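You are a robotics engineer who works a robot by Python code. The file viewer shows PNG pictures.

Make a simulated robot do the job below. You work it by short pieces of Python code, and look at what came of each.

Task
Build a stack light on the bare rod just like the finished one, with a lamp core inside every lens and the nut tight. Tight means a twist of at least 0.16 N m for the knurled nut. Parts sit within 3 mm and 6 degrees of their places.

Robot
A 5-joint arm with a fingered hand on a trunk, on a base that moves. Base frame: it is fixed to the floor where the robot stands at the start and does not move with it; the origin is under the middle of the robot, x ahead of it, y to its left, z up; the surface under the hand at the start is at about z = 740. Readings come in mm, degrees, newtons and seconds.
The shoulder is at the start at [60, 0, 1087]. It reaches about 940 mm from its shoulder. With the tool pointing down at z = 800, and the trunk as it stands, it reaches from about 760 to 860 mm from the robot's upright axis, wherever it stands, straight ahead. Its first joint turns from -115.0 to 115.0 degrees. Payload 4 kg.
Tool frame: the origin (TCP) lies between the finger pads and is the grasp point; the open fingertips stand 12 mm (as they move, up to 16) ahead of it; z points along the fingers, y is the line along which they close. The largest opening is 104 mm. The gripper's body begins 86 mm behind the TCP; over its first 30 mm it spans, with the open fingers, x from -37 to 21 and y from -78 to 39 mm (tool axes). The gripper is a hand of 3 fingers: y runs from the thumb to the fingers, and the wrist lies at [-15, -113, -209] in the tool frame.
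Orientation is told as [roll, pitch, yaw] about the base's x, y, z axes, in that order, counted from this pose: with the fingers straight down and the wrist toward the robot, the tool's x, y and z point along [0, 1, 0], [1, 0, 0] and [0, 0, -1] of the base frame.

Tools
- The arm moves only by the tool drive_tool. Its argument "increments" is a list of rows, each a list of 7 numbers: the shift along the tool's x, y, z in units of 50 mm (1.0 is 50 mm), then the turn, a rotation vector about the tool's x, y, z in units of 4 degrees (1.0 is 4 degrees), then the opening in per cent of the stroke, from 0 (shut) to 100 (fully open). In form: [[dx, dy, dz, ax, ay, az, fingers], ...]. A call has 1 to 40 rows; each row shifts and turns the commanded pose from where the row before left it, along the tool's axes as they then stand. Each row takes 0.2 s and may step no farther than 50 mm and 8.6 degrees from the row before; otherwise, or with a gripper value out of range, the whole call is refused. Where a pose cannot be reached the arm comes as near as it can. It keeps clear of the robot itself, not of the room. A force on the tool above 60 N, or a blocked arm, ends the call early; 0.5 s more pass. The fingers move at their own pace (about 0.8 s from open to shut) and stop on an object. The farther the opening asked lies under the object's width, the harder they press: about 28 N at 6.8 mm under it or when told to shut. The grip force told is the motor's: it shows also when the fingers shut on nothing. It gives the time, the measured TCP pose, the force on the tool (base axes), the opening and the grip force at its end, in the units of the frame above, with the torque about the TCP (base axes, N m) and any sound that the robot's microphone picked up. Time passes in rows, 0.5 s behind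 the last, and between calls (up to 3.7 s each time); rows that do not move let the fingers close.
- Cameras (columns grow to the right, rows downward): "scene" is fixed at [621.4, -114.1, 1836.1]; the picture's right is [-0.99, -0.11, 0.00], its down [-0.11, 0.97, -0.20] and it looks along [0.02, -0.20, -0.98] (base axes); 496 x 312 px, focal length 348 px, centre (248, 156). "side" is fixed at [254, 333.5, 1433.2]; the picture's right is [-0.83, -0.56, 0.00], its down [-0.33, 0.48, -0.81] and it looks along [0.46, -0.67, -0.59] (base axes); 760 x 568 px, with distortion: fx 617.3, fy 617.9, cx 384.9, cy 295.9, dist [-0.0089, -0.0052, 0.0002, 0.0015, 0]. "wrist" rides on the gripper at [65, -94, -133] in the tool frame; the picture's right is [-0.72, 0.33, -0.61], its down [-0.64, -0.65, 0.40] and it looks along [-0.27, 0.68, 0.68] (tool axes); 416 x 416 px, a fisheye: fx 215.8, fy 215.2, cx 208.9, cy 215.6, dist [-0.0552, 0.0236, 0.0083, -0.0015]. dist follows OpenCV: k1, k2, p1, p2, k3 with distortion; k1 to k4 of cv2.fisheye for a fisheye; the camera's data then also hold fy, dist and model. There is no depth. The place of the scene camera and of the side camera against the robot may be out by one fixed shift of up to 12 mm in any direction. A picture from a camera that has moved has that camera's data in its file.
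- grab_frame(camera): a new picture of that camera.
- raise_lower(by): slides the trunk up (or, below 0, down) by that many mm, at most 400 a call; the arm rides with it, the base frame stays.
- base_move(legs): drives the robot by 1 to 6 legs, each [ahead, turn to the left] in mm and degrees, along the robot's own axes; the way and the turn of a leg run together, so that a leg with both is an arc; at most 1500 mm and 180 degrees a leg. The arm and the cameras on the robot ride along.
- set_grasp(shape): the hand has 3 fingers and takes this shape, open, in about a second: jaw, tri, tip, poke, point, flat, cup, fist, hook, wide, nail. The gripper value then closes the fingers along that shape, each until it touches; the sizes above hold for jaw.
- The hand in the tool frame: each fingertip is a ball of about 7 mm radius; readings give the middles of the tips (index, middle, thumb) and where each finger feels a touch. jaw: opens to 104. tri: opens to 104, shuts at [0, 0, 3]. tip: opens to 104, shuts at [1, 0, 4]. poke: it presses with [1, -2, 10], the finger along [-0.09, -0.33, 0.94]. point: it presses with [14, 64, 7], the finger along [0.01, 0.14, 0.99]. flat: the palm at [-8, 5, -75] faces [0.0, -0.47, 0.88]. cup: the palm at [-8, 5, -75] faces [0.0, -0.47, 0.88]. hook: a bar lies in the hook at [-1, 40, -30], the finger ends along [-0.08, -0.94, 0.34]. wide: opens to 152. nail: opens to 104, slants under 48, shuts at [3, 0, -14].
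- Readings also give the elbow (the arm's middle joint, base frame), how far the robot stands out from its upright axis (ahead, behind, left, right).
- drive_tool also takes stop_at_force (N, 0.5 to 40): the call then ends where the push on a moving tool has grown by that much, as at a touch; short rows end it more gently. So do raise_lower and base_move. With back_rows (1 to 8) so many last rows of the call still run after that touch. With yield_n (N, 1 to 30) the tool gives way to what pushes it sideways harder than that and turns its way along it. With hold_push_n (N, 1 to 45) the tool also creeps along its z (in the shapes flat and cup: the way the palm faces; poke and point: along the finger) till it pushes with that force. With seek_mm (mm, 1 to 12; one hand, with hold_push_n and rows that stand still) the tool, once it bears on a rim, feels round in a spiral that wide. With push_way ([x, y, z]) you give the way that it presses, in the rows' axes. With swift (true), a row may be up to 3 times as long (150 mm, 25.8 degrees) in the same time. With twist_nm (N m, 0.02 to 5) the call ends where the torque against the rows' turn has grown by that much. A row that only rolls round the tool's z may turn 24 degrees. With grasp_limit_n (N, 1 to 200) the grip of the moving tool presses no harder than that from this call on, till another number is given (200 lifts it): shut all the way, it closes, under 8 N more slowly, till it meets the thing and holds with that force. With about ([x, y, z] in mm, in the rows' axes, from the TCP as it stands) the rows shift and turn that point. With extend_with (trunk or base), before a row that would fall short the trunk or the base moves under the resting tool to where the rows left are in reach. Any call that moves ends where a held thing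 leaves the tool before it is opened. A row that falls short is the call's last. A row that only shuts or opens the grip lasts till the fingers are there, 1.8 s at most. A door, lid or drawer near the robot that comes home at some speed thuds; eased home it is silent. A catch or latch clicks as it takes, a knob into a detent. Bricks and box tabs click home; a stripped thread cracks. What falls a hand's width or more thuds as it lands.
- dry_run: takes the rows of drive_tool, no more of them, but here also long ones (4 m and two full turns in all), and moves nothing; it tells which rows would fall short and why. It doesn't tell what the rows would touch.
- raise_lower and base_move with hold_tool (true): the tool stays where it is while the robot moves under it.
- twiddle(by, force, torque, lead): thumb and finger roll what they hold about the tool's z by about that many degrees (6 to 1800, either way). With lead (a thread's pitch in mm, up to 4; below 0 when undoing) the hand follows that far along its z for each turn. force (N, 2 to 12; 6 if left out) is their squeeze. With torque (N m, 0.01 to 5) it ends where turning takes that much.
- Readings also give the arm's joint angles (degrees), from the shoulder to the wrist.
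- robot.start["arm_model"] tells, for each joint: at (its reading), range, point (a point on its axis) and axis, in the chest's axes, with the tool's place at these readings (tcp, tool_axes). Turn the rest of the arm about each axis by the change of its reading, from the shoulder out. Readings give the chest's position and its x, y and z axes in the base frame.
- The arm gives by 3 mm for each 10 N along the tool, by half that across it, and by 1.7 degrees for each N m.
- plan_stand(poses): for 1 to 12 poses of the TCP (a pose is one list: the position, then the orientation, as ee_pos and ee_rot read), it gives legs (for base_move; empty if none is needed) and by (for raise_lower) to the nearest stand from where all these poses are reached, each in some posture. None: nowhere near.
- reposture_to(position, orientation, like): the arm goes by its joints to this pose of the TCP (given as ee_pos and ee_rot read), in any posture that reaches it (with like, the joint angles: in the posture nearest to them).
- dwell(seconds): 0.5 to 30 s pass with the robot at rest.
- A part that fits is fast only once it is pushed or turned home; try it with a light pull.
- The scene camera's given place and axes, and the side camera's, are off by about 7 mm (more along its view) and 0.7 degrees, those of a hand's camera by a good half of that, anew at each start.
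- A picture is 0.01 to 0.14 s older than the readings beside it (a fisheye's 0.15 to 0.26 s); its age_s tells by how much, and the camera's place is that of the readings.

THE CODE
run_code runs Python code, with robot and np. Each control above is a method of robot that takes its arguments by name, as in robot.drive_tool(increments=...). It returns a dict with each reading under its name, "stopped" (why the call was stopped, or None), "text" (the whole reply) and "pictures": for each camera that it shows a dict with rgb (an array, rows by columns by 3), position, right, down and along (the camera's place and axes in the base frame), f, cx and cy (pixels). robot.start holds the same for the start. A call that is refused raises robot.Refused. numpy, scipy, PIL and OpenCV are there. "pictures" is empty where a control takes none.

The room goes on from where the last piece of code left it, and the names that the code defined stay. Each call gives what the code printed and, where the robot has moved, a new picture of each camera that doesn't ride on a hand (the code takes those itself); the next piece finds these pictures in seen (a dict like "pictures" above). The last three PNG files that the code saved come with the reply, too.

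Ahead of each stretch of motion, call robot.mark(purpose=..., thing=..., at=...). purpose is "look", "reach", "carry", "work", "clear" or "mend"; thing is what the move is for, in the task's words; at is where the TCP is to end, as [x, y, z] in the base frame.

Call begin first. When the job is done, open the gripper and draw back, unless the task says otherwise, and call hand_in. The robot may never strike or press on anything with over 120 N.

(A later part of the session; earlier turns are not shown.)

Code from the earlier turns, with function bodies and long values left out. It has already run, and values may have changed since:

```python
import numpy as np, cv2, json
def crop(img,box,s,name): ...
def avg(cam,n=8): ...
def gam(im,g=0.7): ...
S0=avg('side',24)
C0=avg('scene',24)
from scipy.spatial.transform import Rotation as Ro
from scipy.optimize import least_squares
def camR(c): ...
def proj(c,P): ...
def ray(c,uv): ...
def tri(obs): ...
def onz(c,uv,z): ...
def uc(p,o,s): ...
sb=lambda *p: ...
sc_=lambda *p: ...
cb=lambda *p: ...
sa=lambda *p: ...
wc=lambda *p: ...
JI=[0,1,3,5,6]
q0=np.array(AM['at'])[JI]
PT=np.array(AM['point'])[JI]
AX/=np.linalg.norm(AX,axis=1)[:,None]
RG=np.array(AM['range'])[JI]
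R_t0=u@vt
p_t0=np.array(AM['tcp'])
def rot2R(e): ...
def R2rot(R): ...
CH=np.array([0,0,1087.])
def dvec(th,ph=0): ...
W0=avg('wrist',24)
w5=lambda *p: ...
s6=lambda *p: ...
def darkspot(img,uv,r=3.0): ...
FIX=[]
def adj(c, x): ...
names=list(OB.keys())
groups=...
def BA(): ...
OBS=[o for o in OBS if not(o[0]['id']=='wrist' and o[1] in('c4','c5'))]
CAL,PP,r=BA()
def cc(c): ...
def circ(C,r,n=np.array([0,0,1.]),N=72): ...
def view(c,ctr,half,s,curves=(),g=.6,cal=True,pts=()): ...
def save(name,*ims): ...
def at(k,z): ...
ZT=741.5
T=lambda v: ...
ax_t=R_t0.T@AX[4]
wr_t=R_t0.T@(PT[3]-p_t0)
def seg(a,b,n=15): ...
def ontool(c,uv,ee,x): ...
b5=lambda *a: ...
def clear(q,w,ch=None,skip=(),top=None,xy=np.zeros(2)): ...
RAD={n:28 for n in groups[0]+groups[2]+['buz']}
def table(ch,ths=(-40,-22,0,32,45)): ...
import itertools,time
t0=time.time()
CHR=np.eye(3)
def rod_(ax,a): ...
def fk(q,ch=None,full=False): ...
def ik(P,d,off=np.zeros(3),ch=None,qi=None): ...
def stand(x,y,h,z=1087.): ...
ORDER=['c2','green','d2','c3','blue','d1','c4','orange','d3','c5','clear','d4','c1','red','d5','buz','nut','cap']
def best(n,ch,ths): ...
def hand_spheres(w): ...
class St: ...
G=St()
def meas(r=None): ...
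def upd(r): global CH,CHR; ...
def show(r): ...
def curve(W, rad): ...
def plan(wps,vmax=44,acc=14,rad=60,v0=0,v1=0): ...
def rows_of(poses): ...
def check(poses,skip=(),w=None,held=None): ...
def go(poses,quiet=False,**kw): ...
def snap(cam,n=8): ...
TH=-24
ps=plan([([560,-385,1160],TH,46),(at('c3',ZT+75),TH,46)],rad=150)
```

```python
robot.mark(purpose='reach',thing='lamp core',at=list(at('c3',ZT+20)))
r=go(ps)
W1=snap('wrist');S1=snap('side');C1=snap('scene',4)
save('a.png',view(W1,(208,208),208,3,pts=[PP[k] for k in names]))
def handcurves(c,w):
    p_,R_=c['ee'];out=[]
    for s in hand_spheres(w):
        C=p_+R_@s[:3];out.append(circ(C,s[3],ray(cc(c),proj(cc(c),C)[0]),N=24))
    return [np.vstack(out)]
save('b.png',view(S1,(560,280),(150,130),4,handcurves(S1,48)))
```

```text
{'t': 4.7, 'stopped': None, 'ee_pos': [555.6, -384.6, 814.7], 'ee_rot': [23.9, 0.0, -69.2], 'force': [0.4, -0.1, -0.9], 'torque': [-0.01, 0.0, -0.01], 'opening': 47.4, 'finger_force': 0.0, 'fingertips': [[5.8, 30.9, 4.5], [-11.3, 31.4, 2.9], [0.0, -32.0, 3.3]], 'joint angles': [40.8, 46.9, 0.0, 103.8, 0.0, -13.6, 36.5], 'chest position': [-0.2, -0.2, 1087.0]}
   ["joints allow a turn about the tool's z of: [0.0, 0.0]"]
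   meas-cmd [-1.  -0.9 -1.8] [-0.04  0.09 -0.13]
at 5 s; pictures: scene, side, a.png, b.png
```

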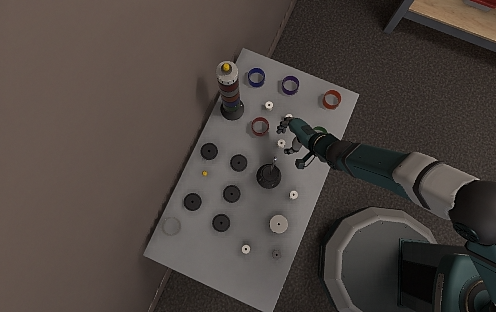

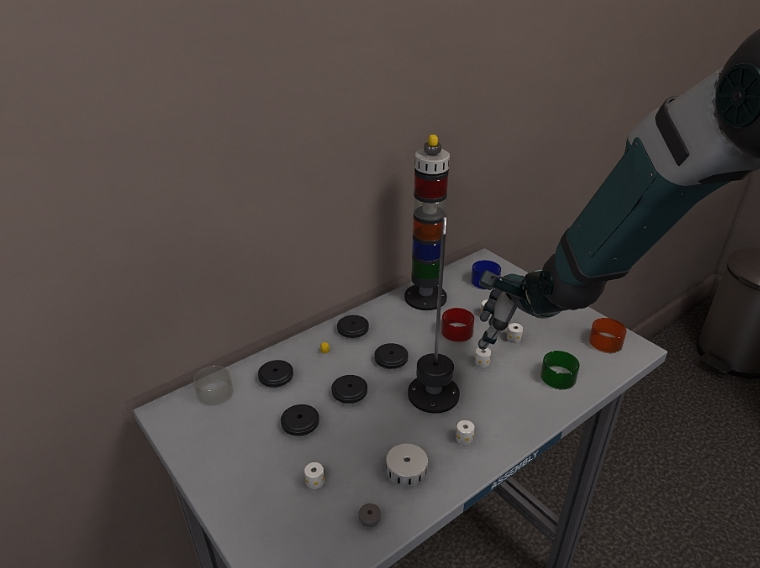

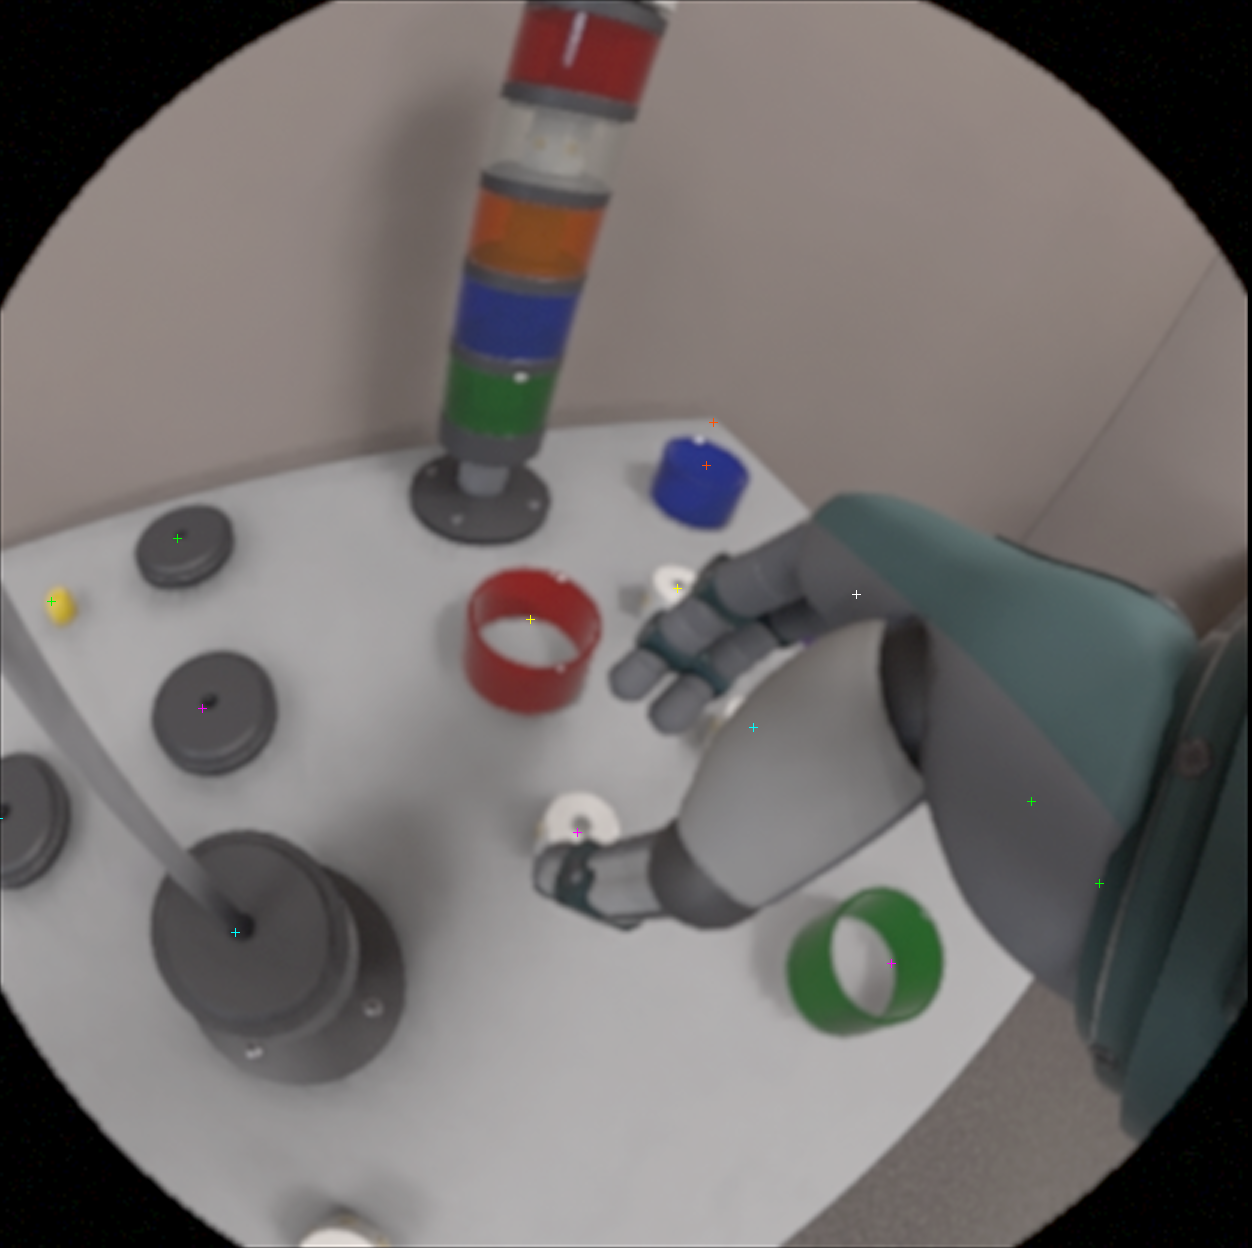

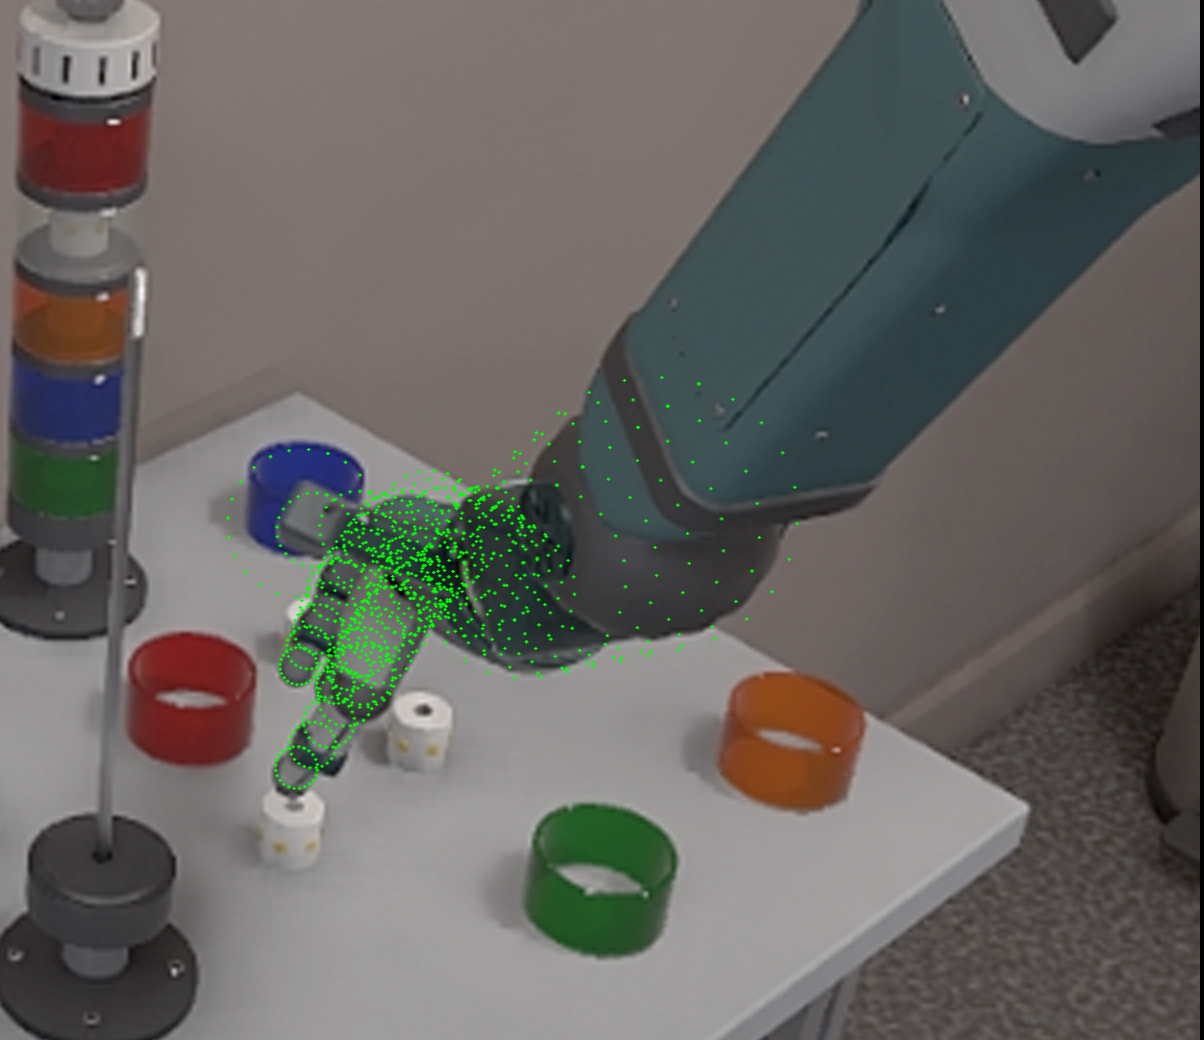

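```python
o_s1=view.o;s1=lambda *a:uc(a,o_s1[:2],4);w3=lambda *a:uc(a,(0,0),3)
new={'d1':w3(181,534),'d2':w3(208,702),'c3':w3(582,824),'c5':w3(677,581),'rodbase':w3(241,926),'cornerA':w3(718,417)}
for k,a in new.items():
    if k in('d2','c3'):
        a2=darkspot(W1['rgb'],a,5.);print(k,a2-a);a=a2
    OBS.append((W1,k,a,0.35 if k in('d2','c3') else .7))
p1,R1=W1['ee'];tips=p1+np.array(G.last['fingertips'])@R1.T
FIX+=[(S1,tips[0],s1(298,668),.6),(S1,tips[2],s1(293,776),.6),(W1,tips[0],w3(634,676),.8),(W1,tips[1],w3(676,708),.8)]
def BA(sig=(.5,.1)):
    fr=[];
    for c,*_ in OBS+FIX:
        if 'ee' in c and c['id']=='wrist' and not any(c is f for f in fr): fr.append(c)
    nf=len(fr);o=20+6*nf
    def un(x): return {'side':x[:6],'scene':x[6:12],'wrist':x[12:18]},x[20:o].reshape(-1,6),{k:x[o+3*i:o+3+3*i] for i,k in enumerate(names)}
    def f(x):
        cal,fe,P=un(x);r=[];cache={}
        def A(c):
            if id(c) not in cache:
                k=adj(c,cal[c['id']])
                for i,ff in enumerate(fr):
                    if ff is c: k=adj(k,fe[i])
                cache[id(c)]=k
            return cache[id(c)]
        for c,k,uv,sg in OBS: r+=list((proj(A(c),P[k])[0]-uv)/sg)
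        for c,Q,uv,sg in FIX: r+=list((proj(adj(c,cal[c['id']]) if c['id']=='wrist' else A(c),Q)[0]-uv)/sg)
        for k in('side','scene'): r+=list(cal[k][:3]/7)+list(cal[k][3:]/.5)
        r+=list(cal['wrist'][:3]/2.5)+list(cal['wrist'][3:]/.35)+list(x[18:20])
        r+=list((fe[:,:3]/sig[0]).ravel())+list((fe[:,3:]/sig[1]).ravel())
        for g in groups:
            z=np.array([P[k][2] for k in g]);r+=list((z-z.mean())/.1)
        r+=list((P['rodtop']-P['rodbase'])[:2]/.3)
        return np.array(r)
    x0=np.r_[CAL['side'],CAL['scene'],CAL['wrist'],0,0,np.zeros(6*nf),np.concatenate([PP[k] for k in names])]
    r=least_squares(f,x0,loss='soft_l1');cal,fe,P=un(r.x);print('cost',r.cost,{k:v.round(2) for k,v in cal.items()},fe.round(2))
    CAL.update(cal);PP.update(P);PP['fin']=np.r_[PP['captop'][:2],ZT]
    return r
BA()
for k in names: print(k,PP[k].round(1),[(c['id'],(proj(cc(c),PP[k])[0]-uv).round(1)) for c,kk,uv,sg in OBS if kk==k and c is W1])
for c,Q,uv,sg in FIX: print(c['id'],(proj(cc(c),Q)[0]-uv).round(1))
for r_ in(robot.start,G.last):
    pf,Rf=fk(np.array(r_['joint angles'])[JI]);pm,Rm=meas(r_);print(pf-pm,Ro.from_matrix(Rf@Rm.T).as_rotvec(degrees=True))
ZT=PP['cornerA'][2]
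save('a.png',view(W1,at('d2',750),30,12,[circ(PP['d2'],24),circ(PP['d2']-[0,0,4.5],28),circ(PP['d2']-[0,0,11],28)],g=.5),view(W1,at('red',760),30,12,[circ(PP['red'],28),circ(at('red',ZT),28)]))
save('b.png',view(W1,at('rodbase',790),55,7,[circ(PP['rodbase'],24),circ(PP['rodbase']-[0,0,4],28),circ(PP['rodbase']-[0,0,20],28),np.linspace(PP['rodbase'],PP['rodtop'],100)],g=.5),view(W1,at('green',760),40,10,[circ(PP['green'],28),circ(at('green',ZT),28)]))
```

```text
d2 [ 0.43418971 -0.06719176]
c3 [0.98878576 8.69185064]
cost 41.22141956535957 {'side': array([-4.9 ,  3.17,  8.61, -0.06, -0.01,  0.11]), 'scene': array([-5.17, -0.1 , -8.05,  0.11,  0.28,  0.05]), 'wrist': array([-2.56,  1.23, -0.21,  0.34,  0.16,  0.27])} [[ 0.01 -0.04  0.04 -0.02 -0.01  0.01]
 [-0.21  0.03 -0.02  0.04  0.05  0.01]]
d1 [ 783.4 -336.3  756.8] [('wrist', array([-0.1,  0.1]))]
d2 [ 684.3 -308.8  756.8] [('wrist', array([-0.6,  0.4]))]
d3 [ 694.2 -208.4  756.8] []
d4 [ 813.7 -169.9  756.8] []
d5 [ 716.1 -116.1  756.8] []
c1 [632.  -47.4 767.6] []
c2 [ 503.4 -225.9  767.6] []
c3 [ 555.8 -384.6  767.6] [('wrist', array([-0.5, -7. ]))]
c4 [ 538.8 -471.6  767.6] []
c5 [ 608.1 -507.3  767.6] [('wrist', array([1.5, 1.2]))]
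buz [ 540.9 -132.   765.7] []
nut [538.1 -41.3 759.1] []
cap [ 787.6 -263.5  756.6] []
rodtop [ 585.3 -278.3 1051.4] []
rodbase [ 585.3 -278.3  805.4] [('wrist', array([-0.4,  0.3]))]
red [ 629.1 -431.7  775.9] []
blue [ 658.7 -598.3  775.9] []
purple [ 544.6 -583.8  775.9] []
orange [ 405.6 -548.5  775.9] []
green [ 440.1 -421.9  775.9] []
clear [864.9 -88.  775.9] []
captop [ 727.1 -487.7 1059.1] []
cornerA [ 717.5 -713.7  742.4] [('wrist', array([-0.5,  0.9]))]
cornerB [940.9   5.6 742.4] []
cornerC [ 311.7 -582.8  742.4] []
side [0.2 0.5]
side [-0.6  0.3]
side [-0.3 -0.1]
wrist [ 1.4 -0.4]
wrist [ 0.3 -0.2]
side [-0.5  0.5]
side [ 0.  -0.9]
wrist [-0.4  0.3]
wrist [-0.   0.2]
[ 0.40178777 -1.19378618  0.12224296] [ 0.02688204 -0.00156059 -0.06057843]
[-0.71295904  0.8057442   0.42049735] [0.20607728 0.08706036 0.03783619]
at 5 s; pictures: a.png, b.png
```

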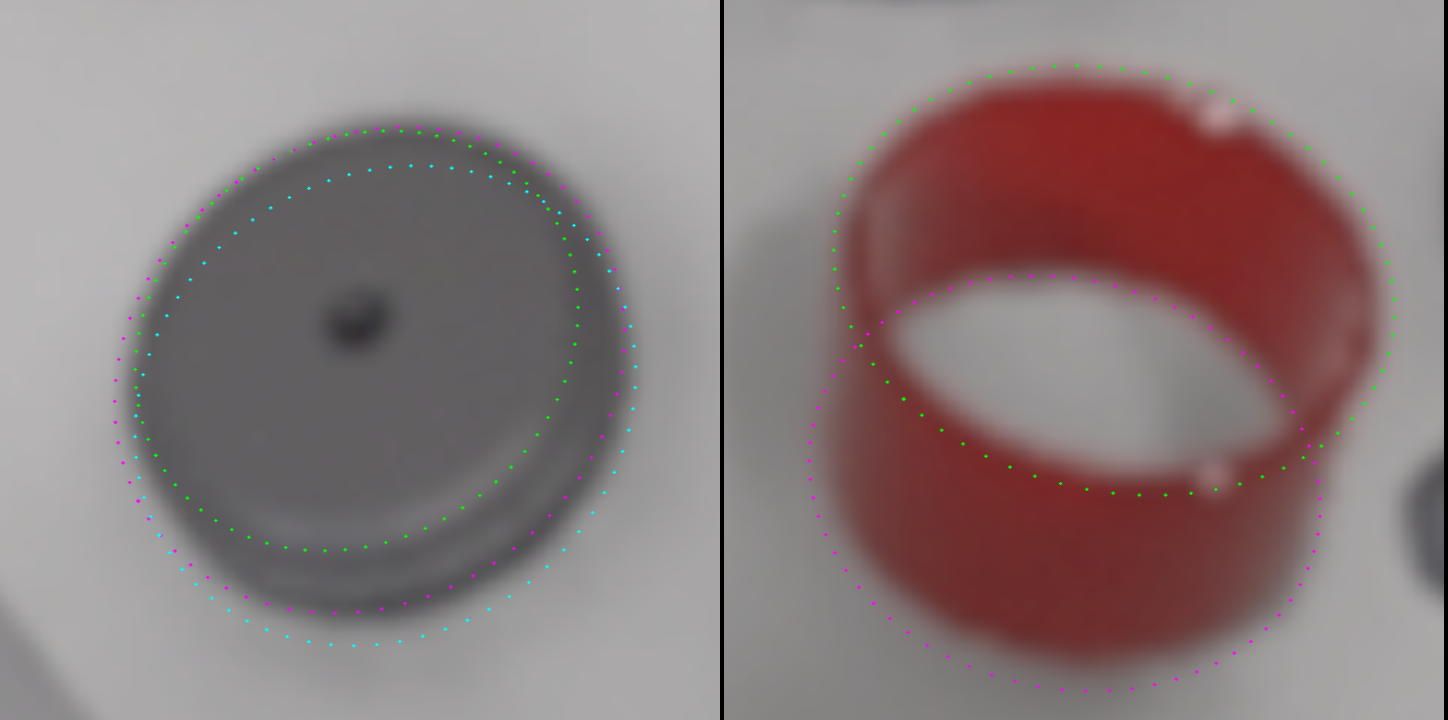

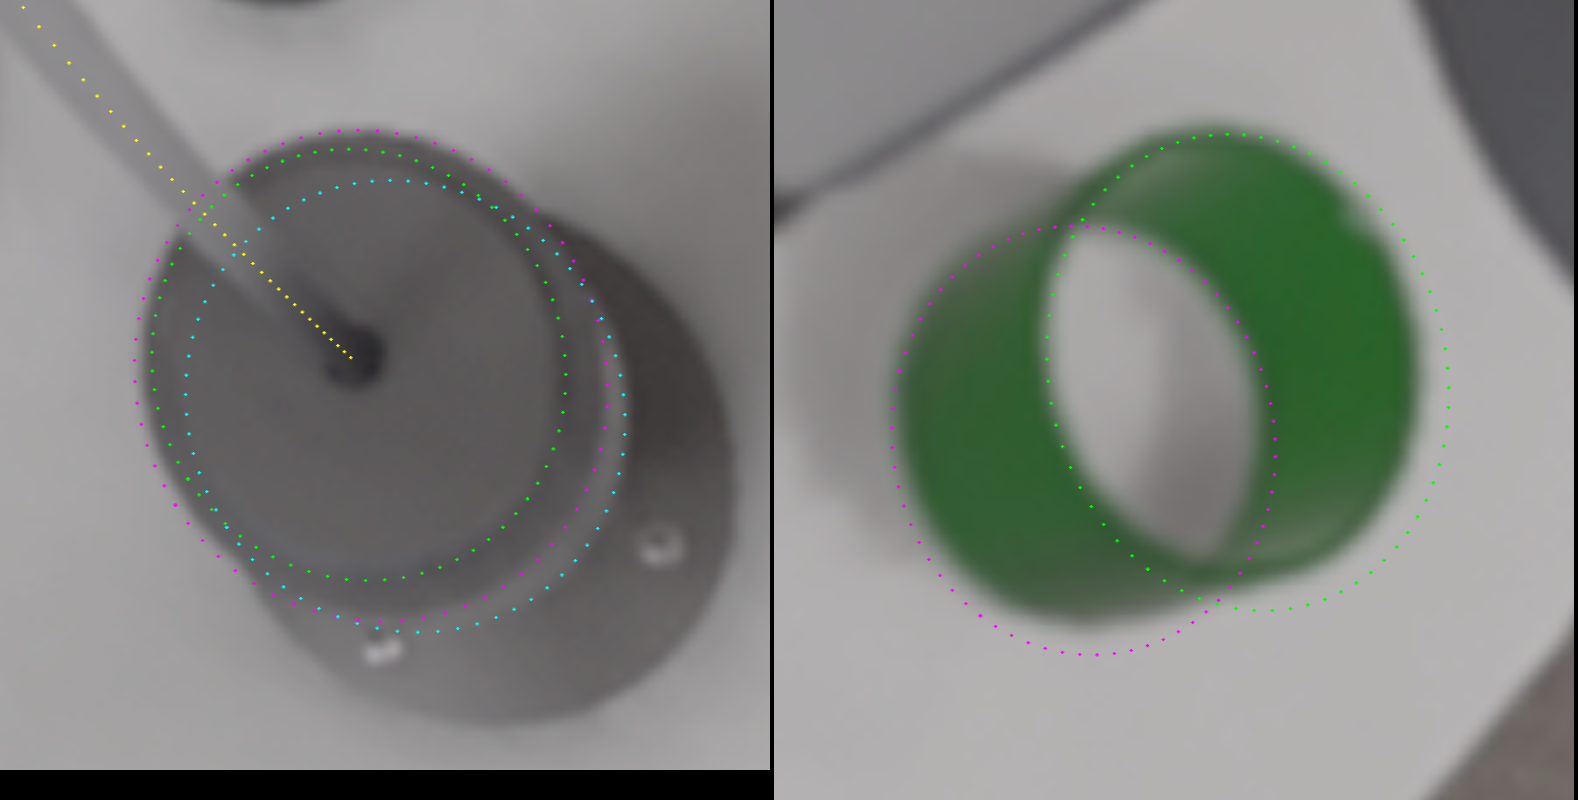

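```python
OBS=[o for o in OBS if not(o[0] is W1 and o[1]=='c3')]+[(W1,'c3',w3(582,824),.4)]
BA()
for k in names: print(k,PP[k].round(1),[(c['id'],(proj(cc(c),PP[k])[0]-uv).round(1)) for c,kk,uv,sg in OBS if kk==k and c is W1])
save('a.png',view(W1,PP['c3'],25,14,[circ(PP['c3'],12.5),circ(PP['c3'],3.5,N=16),circ(at('c3',742),12.5)],g=.8),view(S1,at('c3',760),25,14,[circ(PP['c3'],12.5),circ(at('c3',742),12.5)],g=.8))
```

```text
cost 19.17490741731625 {'side': array([-3.87,  3.37,  8.22, -0.07,  0.08,  0.13]), 'scene': array([-4.49,  0.35, -8.92,  0.03,  0.38,  0.12]), 'wrist': array([-2.32,  1.46,  0.02,  0.28,  0.16,  0.25])} [[ 0.04 -0.04  0.07 -0.04 -0.02  0.04]
 [ 0.01  0.05 -0.05  0.06  0.02 -0.02]]
d1 [ 785.1 -337.4  755.2] [('wrist', array([0.2, 0.1]))]
d2 [ 685.4 -309.7  755.2] [('wrist', array([-0.3,  0.2]))]
d3 [ 695.5 -209.3  755.2] []
d4 [ 815.3 -170.6  755.2] []
d5 [ 717.3 -116.7  755.2] []
c1 [633.  -48.1 765.7] []
c2 [ 504.1 -227.2  765.7] []
c3 [ 557.4 -386.5  765.7] [('wrist', array([0. , 0.2]))]
c4 [ 540.1 -473.6  765.7] []
c5 [ 609.6 -509.3  765.7] [('wrist', array([0.9, 1. ]))]
buz [ 541.7 -133.   763.9] []
nut [538.7 -42.1 757.2] []
cap [ 789.2 -264.5  754.8] []
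rodtop [ 585.5 -278.7 1051.1] []
rodbase [ 585.5 -278.7  804.3] [('wrist', array([-0.2,  0.1]))]
red [ 630.6 -433.4  774.1] []
blue [ 660.5 -600.5  774.1] []
purple [ 545.9 -586.   774.1] []
orange [ 406.5 -550.8  774.1] []
green [ 441.  -423.8  774.1] []
clear [866.6 -88.5 774.1] []
captop [ 728.4 -488.9 1058.4] []
cornerA [ 719.1 -716.5  740.6] [('wrist', array([-0.8,  1. ]))]
cornerB [942.7   5.5 740.6] []
cornerC [ 312.5 -585.   740.6] []
at 5 s; pictures: a.png
```

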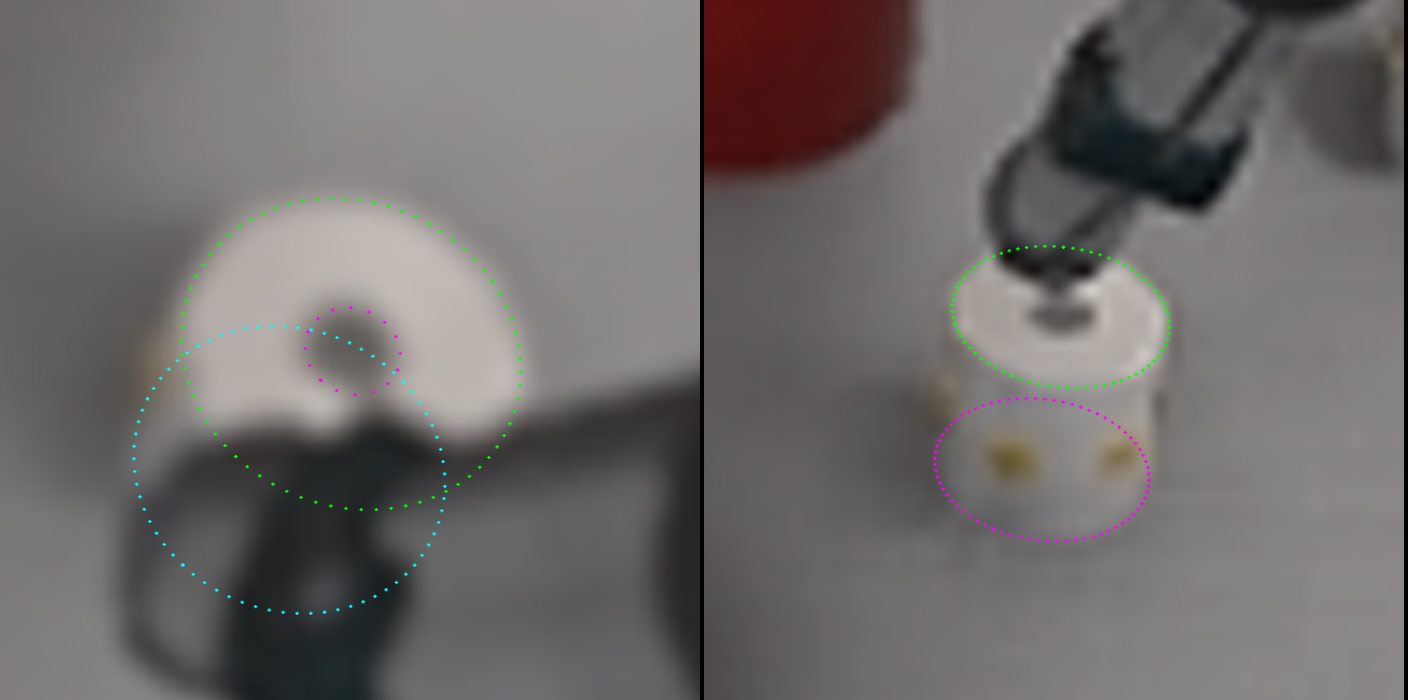

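```python
ZT=741.
ps=plan([([558.1,-385.9,762.0],TH,46)])
ps+= [ps[-1]]+[(*ps[-1][:2],0.,*ps[-1][3:])]*2
r=go(ps,grasp_limit_n=12)
print(r['text'])
W2=snap('wrist');S2=snap('side')
save('a.png',view(W2,PP['c3'],35,10,[circ(PP['c3'],12.5),circ(PP['c3'],3.5,N=16),circ(at('c3',741),12.5)],g=.7),view(S2,at('c3',770),35,10,[circ(PP['c3'],12.5),circ(at('c3',741),12.5)],g=.7))
```

```text
{'t': 7.6, 'stopped': None, 'ee_pos': [556.9, -386.4, 760.8], 'ee_rot': [23.9, 0.0, -69.2], 'force': [0.0, -0.9, 0.1], 'torque': [0.04, 0.01, -0.01], 'opening': 16.2, 'finger_force': 8.2, 'fingertips': [[6.2, 14.8, 3.7], [-10.7, 16.8, 3.5], [0.1, -16.1, 3.0]], 'joint angles': [40.9, 54.7, 0.0, 100.3, 0.0, -18.1, 36.4], 'chest position': [-0.2, -0.3, 1087.0]}
   ['mean force: [-0.25, -0.01, 0.16]', 'touch: [[3.6, 9.6, 2.7], [-10.5, 11.1, 3.9], [-1.5, -11.4, 3.1]]', "joints allow a turn about the tool's z of: [0.0, 0.0]"]
   meas-cmd [-1.2 -0.5 -1.2] [-0.04  0.09 -0.1 ]
t: 7.6
ee_pos: [556.9, -386.4, 760.8]
ee_rot: [23.9, 0.0, -69.2]
force: [0.0, -0.9, 0.1]
mean force: [-0.25, -0.01, 0.16]
torque: [0.04, 0.01, -0.01]
opening: 16.2
finger_force: 8.2
shape: jaw
fingertips: [[6.2, 14.8, 3.7], [-10.7, 16.8, 3.5], [0.1, -16.1, 3.0]]
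touch: [[3.6, 9.6, 2.7], [-10.5, 11.1, 3.9], [-1.5, -11.4, 3.1]]
joint angles: [40.9, 54.7, 0.0, 100.3, 0.0, -18.1, 36.4]
elbow: [287.6, -196.2, 1248.8]
joints allow a turn about the tool's z of: [0.0, 0.0]
trunk travel left (down, up): [-600.0, 390.0]
robot x, y, heading: [-0.8, -0.0, 0.4]
stands out: [580.0, 286.0, 326.0, 450.0]
chest position: [-0.2, -0.3, 1087.0]
chest axes: [[1.0, 0.0, 0.0], [0.0, 1.0, 0.0001], [0.0, -0.0001, 1.0]]
at 8 s; pictures: scene, side, a.png
```

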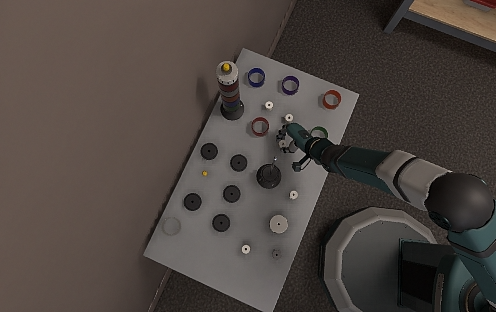

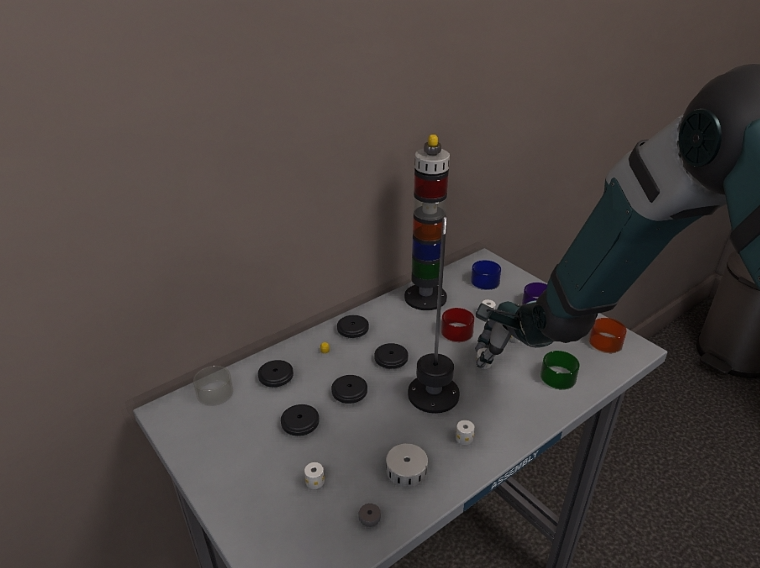

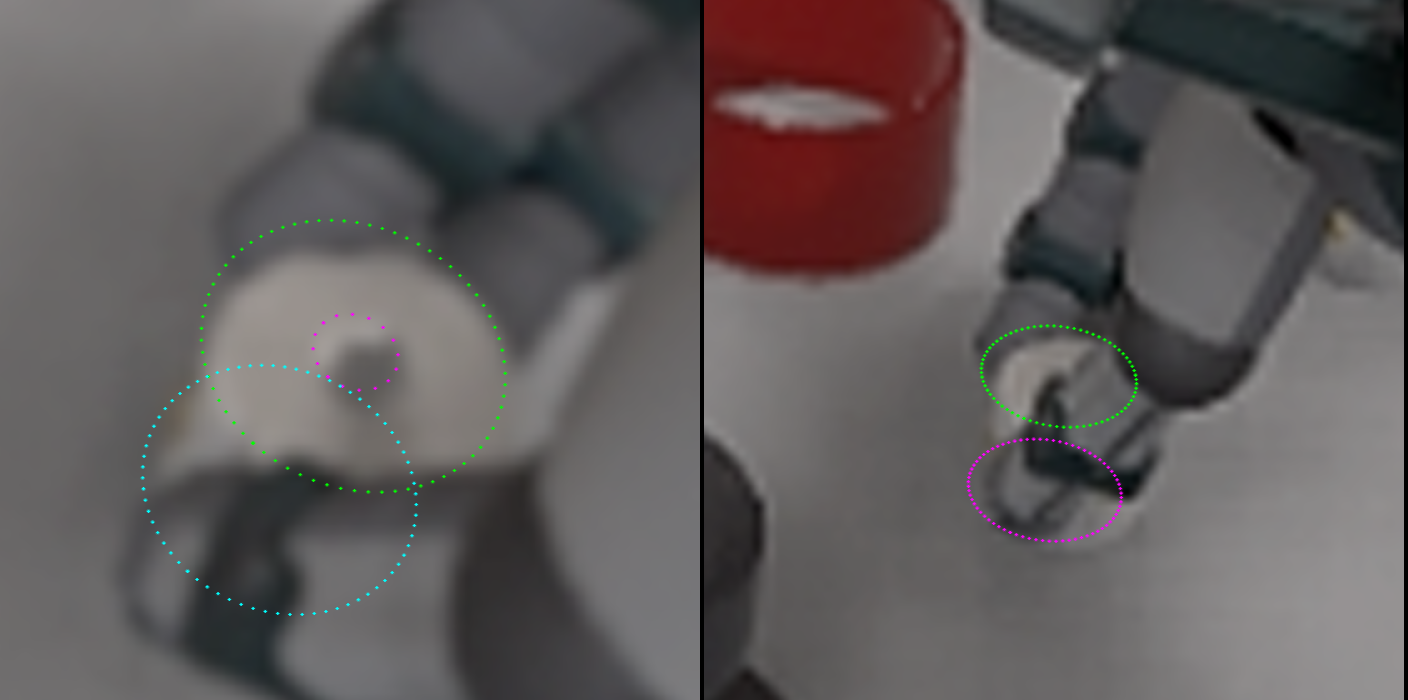

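```python
def spot(c,P,r_mm=6.5,dark=True):
    # centre of a small dark spot near world point P; linear background, robust to nearby edges
    k=cc(c);uv=proj(k,P)[0] if len(P)==3 else np.array(P,float)
    g=c['rgb'].astype(np.float32).mean(2)
    a=cv2.GaussianBlur(g,(0,0),1.8 if c['id']=='wrist' else 1.1)-cv2.GaussianBlur(g,(0,0),3.2 if c['id']=='wrist' else 2.)
    xs=np.arange(-3,3.01,.05);X,Y=np.meshgrid(xs,xs);v=cv2.remap(a,(X+uv[0]).astype(np.float32),(Y+uv[1]).astype(np.float32),cv2.INTER_LANCZOS4)
    v=cv2.GaussianBlur(v,(0,0),6);i=np.unravel_index(np.argmin(v if dark else -v),v.shape);return uv+[X[i],Y[i]]
view(W2,PP['c3'],35,10);uv=uc((372,378),view.o[:2],10);uv2=spot(W2,uv);print(uv,uv2)
pm,Rm=meas();H=onz(cc(W2),uv2,765.7);G.hold=Rm.T@(H-pm);print(H,H-pm,G.hold)
def tcp_for(Ptop,th,hold=None):
    hold=G.hold if hold is None else hold
    d=dvec(*th) if not np.isscalar(th) else dvec(th)
    return ik(np.array(Ptop,float),d,off=hold)[0]
BIAS=np.array([-1.1,-.7,-1.4])
ROD=PP['rodtop'].copy()
tg=tcp_for(ROD+[0,0,25+10],TH)-BIAS;print(tg)
ps=plan([(G.p+[0,0,345],TH,0),(tg+[0,0,14],TH,0),(tg,TH,0)],rad=60) if False else None
G.op=0
ps=plan([(np.r_[G.p[:2],1105],TH,0),(tg,TH,0)],rad=70)
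G.gone.add('c3');check(ps,w=20,held=(13,21));print(np.array([x[0] for x in ps]).round())
```

```text
[209.75 254.35] [209.2  254.15]
[ 555.32094781 -385.50566216  765.7       ] [-1.57905219  0.89433784  4.9       ] [ 0.92598217 -1.3967824  -4.94922236]
[ 588.36484472 -278.61227734 1082.63549306]
13 rows {'rod': (20, 12), 'fin': (140, 6), 'wall': (233, 7), 'stack': (60, 0), 'parts': (32, 0), 'held-rod': (10, 12), 'held-fin': (158, 0)} maxrot 0.83
[[ 558. -386.  769.]
 [ 558. -386.  789.]
 [ 558. -386.  824.]
 [ 558. -386.  867.]
 [ 558. -386.  910.]
 [ 558. -386.  953.]
 [ 558. -386.  996.]
 [ 558. -386. 1039.]
 [ 561. -374. 1079.]
 [ 572. -337. 1093.]
 [ 581. -304. 1088.]
 [ 587. -285. 1084.]
 [ 588. -279. 1083.]]
at 8 s; pictures: none, as the robot has not moved
```

```python
robot.mark(purpose='carry',thing='lamp core',at=list(tg-[0,0,255]))
r=go(ps)
W3=snap('wrist');S3=snap('side');C3=snap('scene')
def held_curves(c,rad,h,hold=None,d=None):
    p_,R_=c['ee'];top=p_+R_@(G.hold if hold is None else hold);dn=R_@(dvec(G.th,G.ph) if d is None else d)
    return [circ(top,rad,dn),circ(top,3.5,dn,N=16),circ(top+dn*h,rad,dn),np.linspace(ROD,ROD-[0,0,120],60)]
save('a.png',view(W3,ROD,42,9,held_curves(W3,12,25),g=.7),view(S3,ROD+[0,0,15],42,9,held_curves(S3,12,25),g=.7))
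save('b.png',view(W3,(208,208),208,2.5,held_curves(W3,12,25),pts=[PP[k] for k in names]),view(C3,ROD,30,10,held_curves(C3,12,25)))
```

```text
{'t': 10.7, 'stopped': None, 'ee_pos': [587.7, -280.0, 1083.1], 'ee_rot': [23.9, 0.1, -59.5], 'force': [-0.2, -0.3, 0.2], 'torque': [0.0, 0.0, 0.04], 'opening': 15.8, 'finger_force': 11.5, 'fingertips': [[6.8, 12.5, 3.4], [-11.0, 16.0, 4.0], [0.1, -16.1, 3.0]], 'joint angles': [31.1, 14.7, 0.0, 104.3, 0.0, 18.1, 36.5], 'chest position': [-0.2, -0.1, 1087.0]}
   ['touch: [[4.1, 8.8, 2.5], [-9.8, 11.2, 4.2], [-1.0, -11.6, 2.7]]', "joints allow a turn about the tool's z of: [0.0, 0.0]"]
   meas-cmd [-0.7 -1.4  0.5] [ 0.04  0.14 -0.21]
at 11 s; pictures: scene, side, a.png, b.png
```

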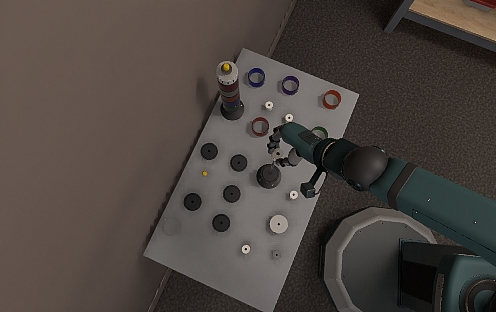

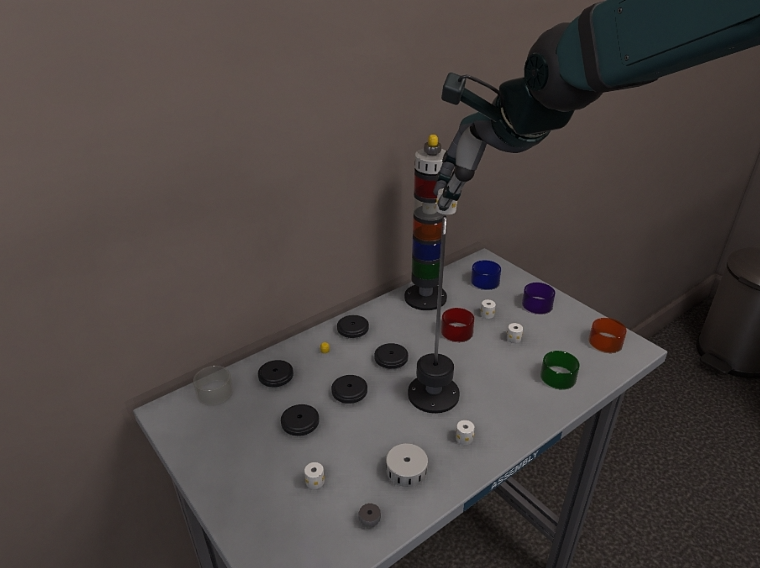

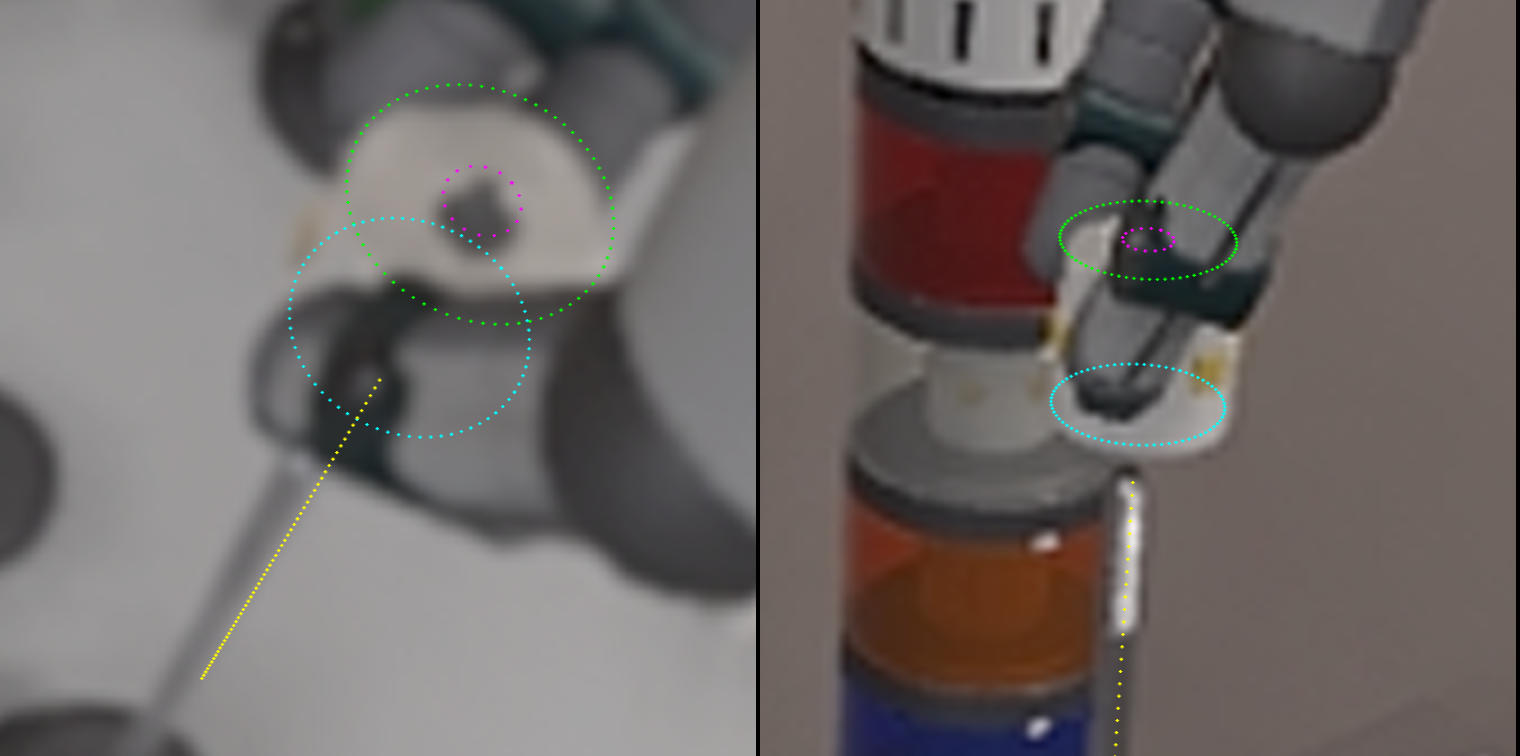

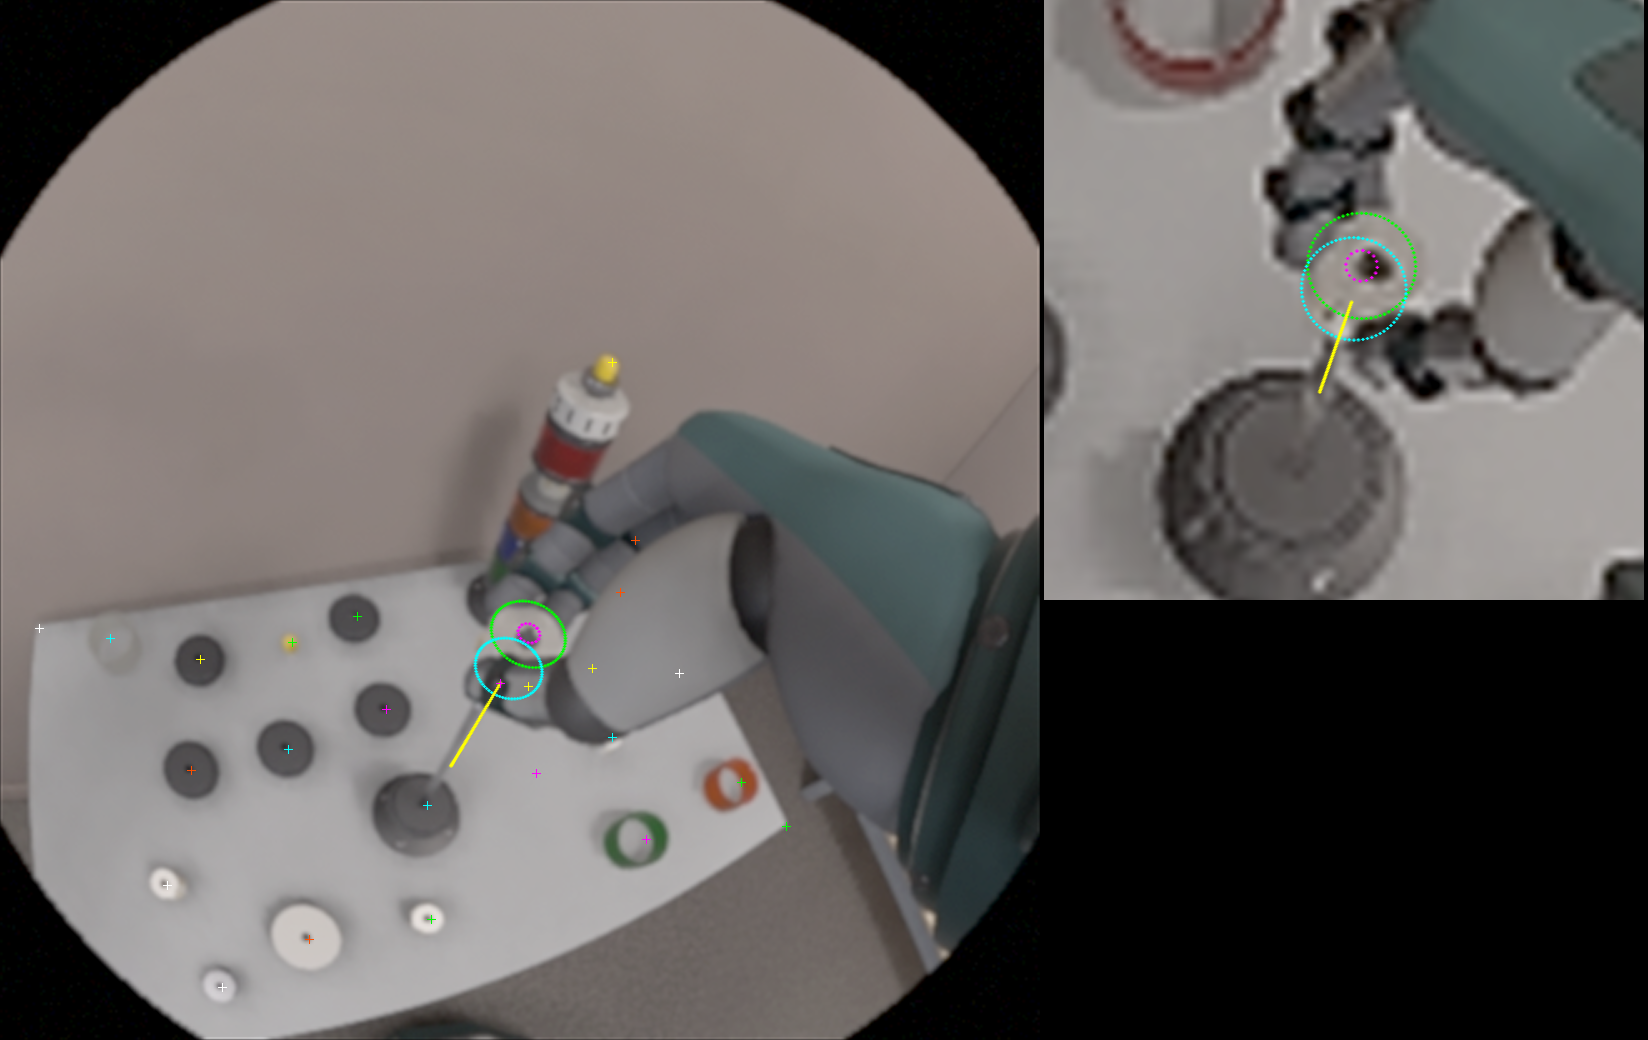

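```python
def rodline(c,zs,hw=None):
    # centre points of the rod in the picture at the heights zs
    k=cc(c);g=c['rgb'].astype(np.float32).mean(2);out=[]
    for z in zs:
        P=np.r_[ROD[:2],z];u=proj(k,P)[0];t=proj(k,P+[0,0,1])[0]-u;t/=np.linalg.norm(t);n=np.array([-t[1],t[0]])
        w=3*c['f']/np.linalg.norm(P-k['position']);s=np.arange(-w-8,w+8,.1)
        X=u[None,None]+s[None,:,None]*n+np.arange(-2,2.1,1)[:,None,None]*t
        v=cv2.remap(g,X[...,0].astype(np.float32),X[...,1].astype(np.float32),cv2.INTER_CUBIC).mean(0)
        dv=np.convolve(np.gradient(v),np.ones(7)/7,'same');dv[:4]=0;dv[-4:]=0;m=int(round(2*w/.1))
        sc=-dv[:-m]+dv[m:];i=np.argmax(np.abs(sc));off=s[i]+w
        out.append((u+n*off,round(off,2),round(sc[i],2)))
    return out
for c,zs in((W3,[1010,990,970,950,930]),(W1,[850,870,890,910]),(S0,[850,880,910,940,970,1000])):
    print(c['id'],[(o[1],o[2]) for o in rodline(c,zs)])
for k in ['d1','d2','d3','d4','d5','c1','c2','buz','nut']:
    print(k,(spot(W3,PP[k])-proj(cc(W3),PP[k])[0]).round(2))
for k in ['d2','d4','d5','c1','c2','c3','c4','c5','buz','nut']:
    print(k,(spot(W0,PP[k])-proj(cc(W0),PP[k])[0]).round(2),(spot(S0,PP[k])-proj(cc(S0),PP[k])[0]).round(2),(spot(C0,PP[k])-proj(cc(C0),PP[k])[0]).round(2))
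save('a.png',view(W3,(120,320),(110,90),7,g=.5,pts=[PP[k] for k in names]))
```

```text
wrist [(np.float64(-2.6), np.float64(3.61)), (np.float64(-2.4), np.float64(3.53)), (np.float64(-2.1), np.float64(3.09)), (np.float64(-2.2), np.float64(2.67)), (np.float64(-2.1), np.float64(2.65))]
wrist [(np.float64(0.6), np.float64(-0.95)), (np.float64(-0.0), np.float64(2.18)), (np.float64(-3.9), np.float64(-2.08)), (np.float64(-0.1), np.float64(-1.7))]
side [(np.float64(-0.4), np.float64(5.82)), (np.float64(-0.5), np.float64(2.23)), (np.float64(-4.9), np.float64(3.55)), (np.float64(-5.2), np.float64(4.97)), (np.float64(3.5), np.float64(-4.54)), (np.float64(3.9), np.float64(-2.22))]
d1 [ 3. -3.]
d2 [-1.2 -0.9]
d3 [-1.45 -1.  ]
d4 [-3. -3.]
d5 [-1.35 -0.65]
c1 [-1.25 -0.55]
c2 [-1.5  -0.45]
buz [-1.3  -0.75]
nut [-1.3 -0.6]
d2 [3. 3.] [-0.05 -0.05] [-0.05  0.05]
d4 [ 3. -3.] [-0.05  0.1 ] [ 0.2 -0.1]
d5 [ 3. -3.] [ 0.25 -0.05] [0.1 0. ]
c1 [ 3. -3.] [0.1 0.1] [ 0.05 -0.05]
c2 [3. 3.] [0.1  0.05] [-0.05  0.  ]
c3 [-3. -3.] [-0.05 -0.05] [ 0.05 -0.05]
c4 [-3. -3.] [ 0.1  -0.05] [-0.05  0.05]
c5 [-3. -3.] [0.1 0.2] [ 0.1  -0.05]
buz [-0.15  0.05] [0.55 0.  ] [0.05 0.05]
nut [ 3. -3.] [0.05 0.05] [0.1  0.15]
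at 11 s; pictures: a.png
```

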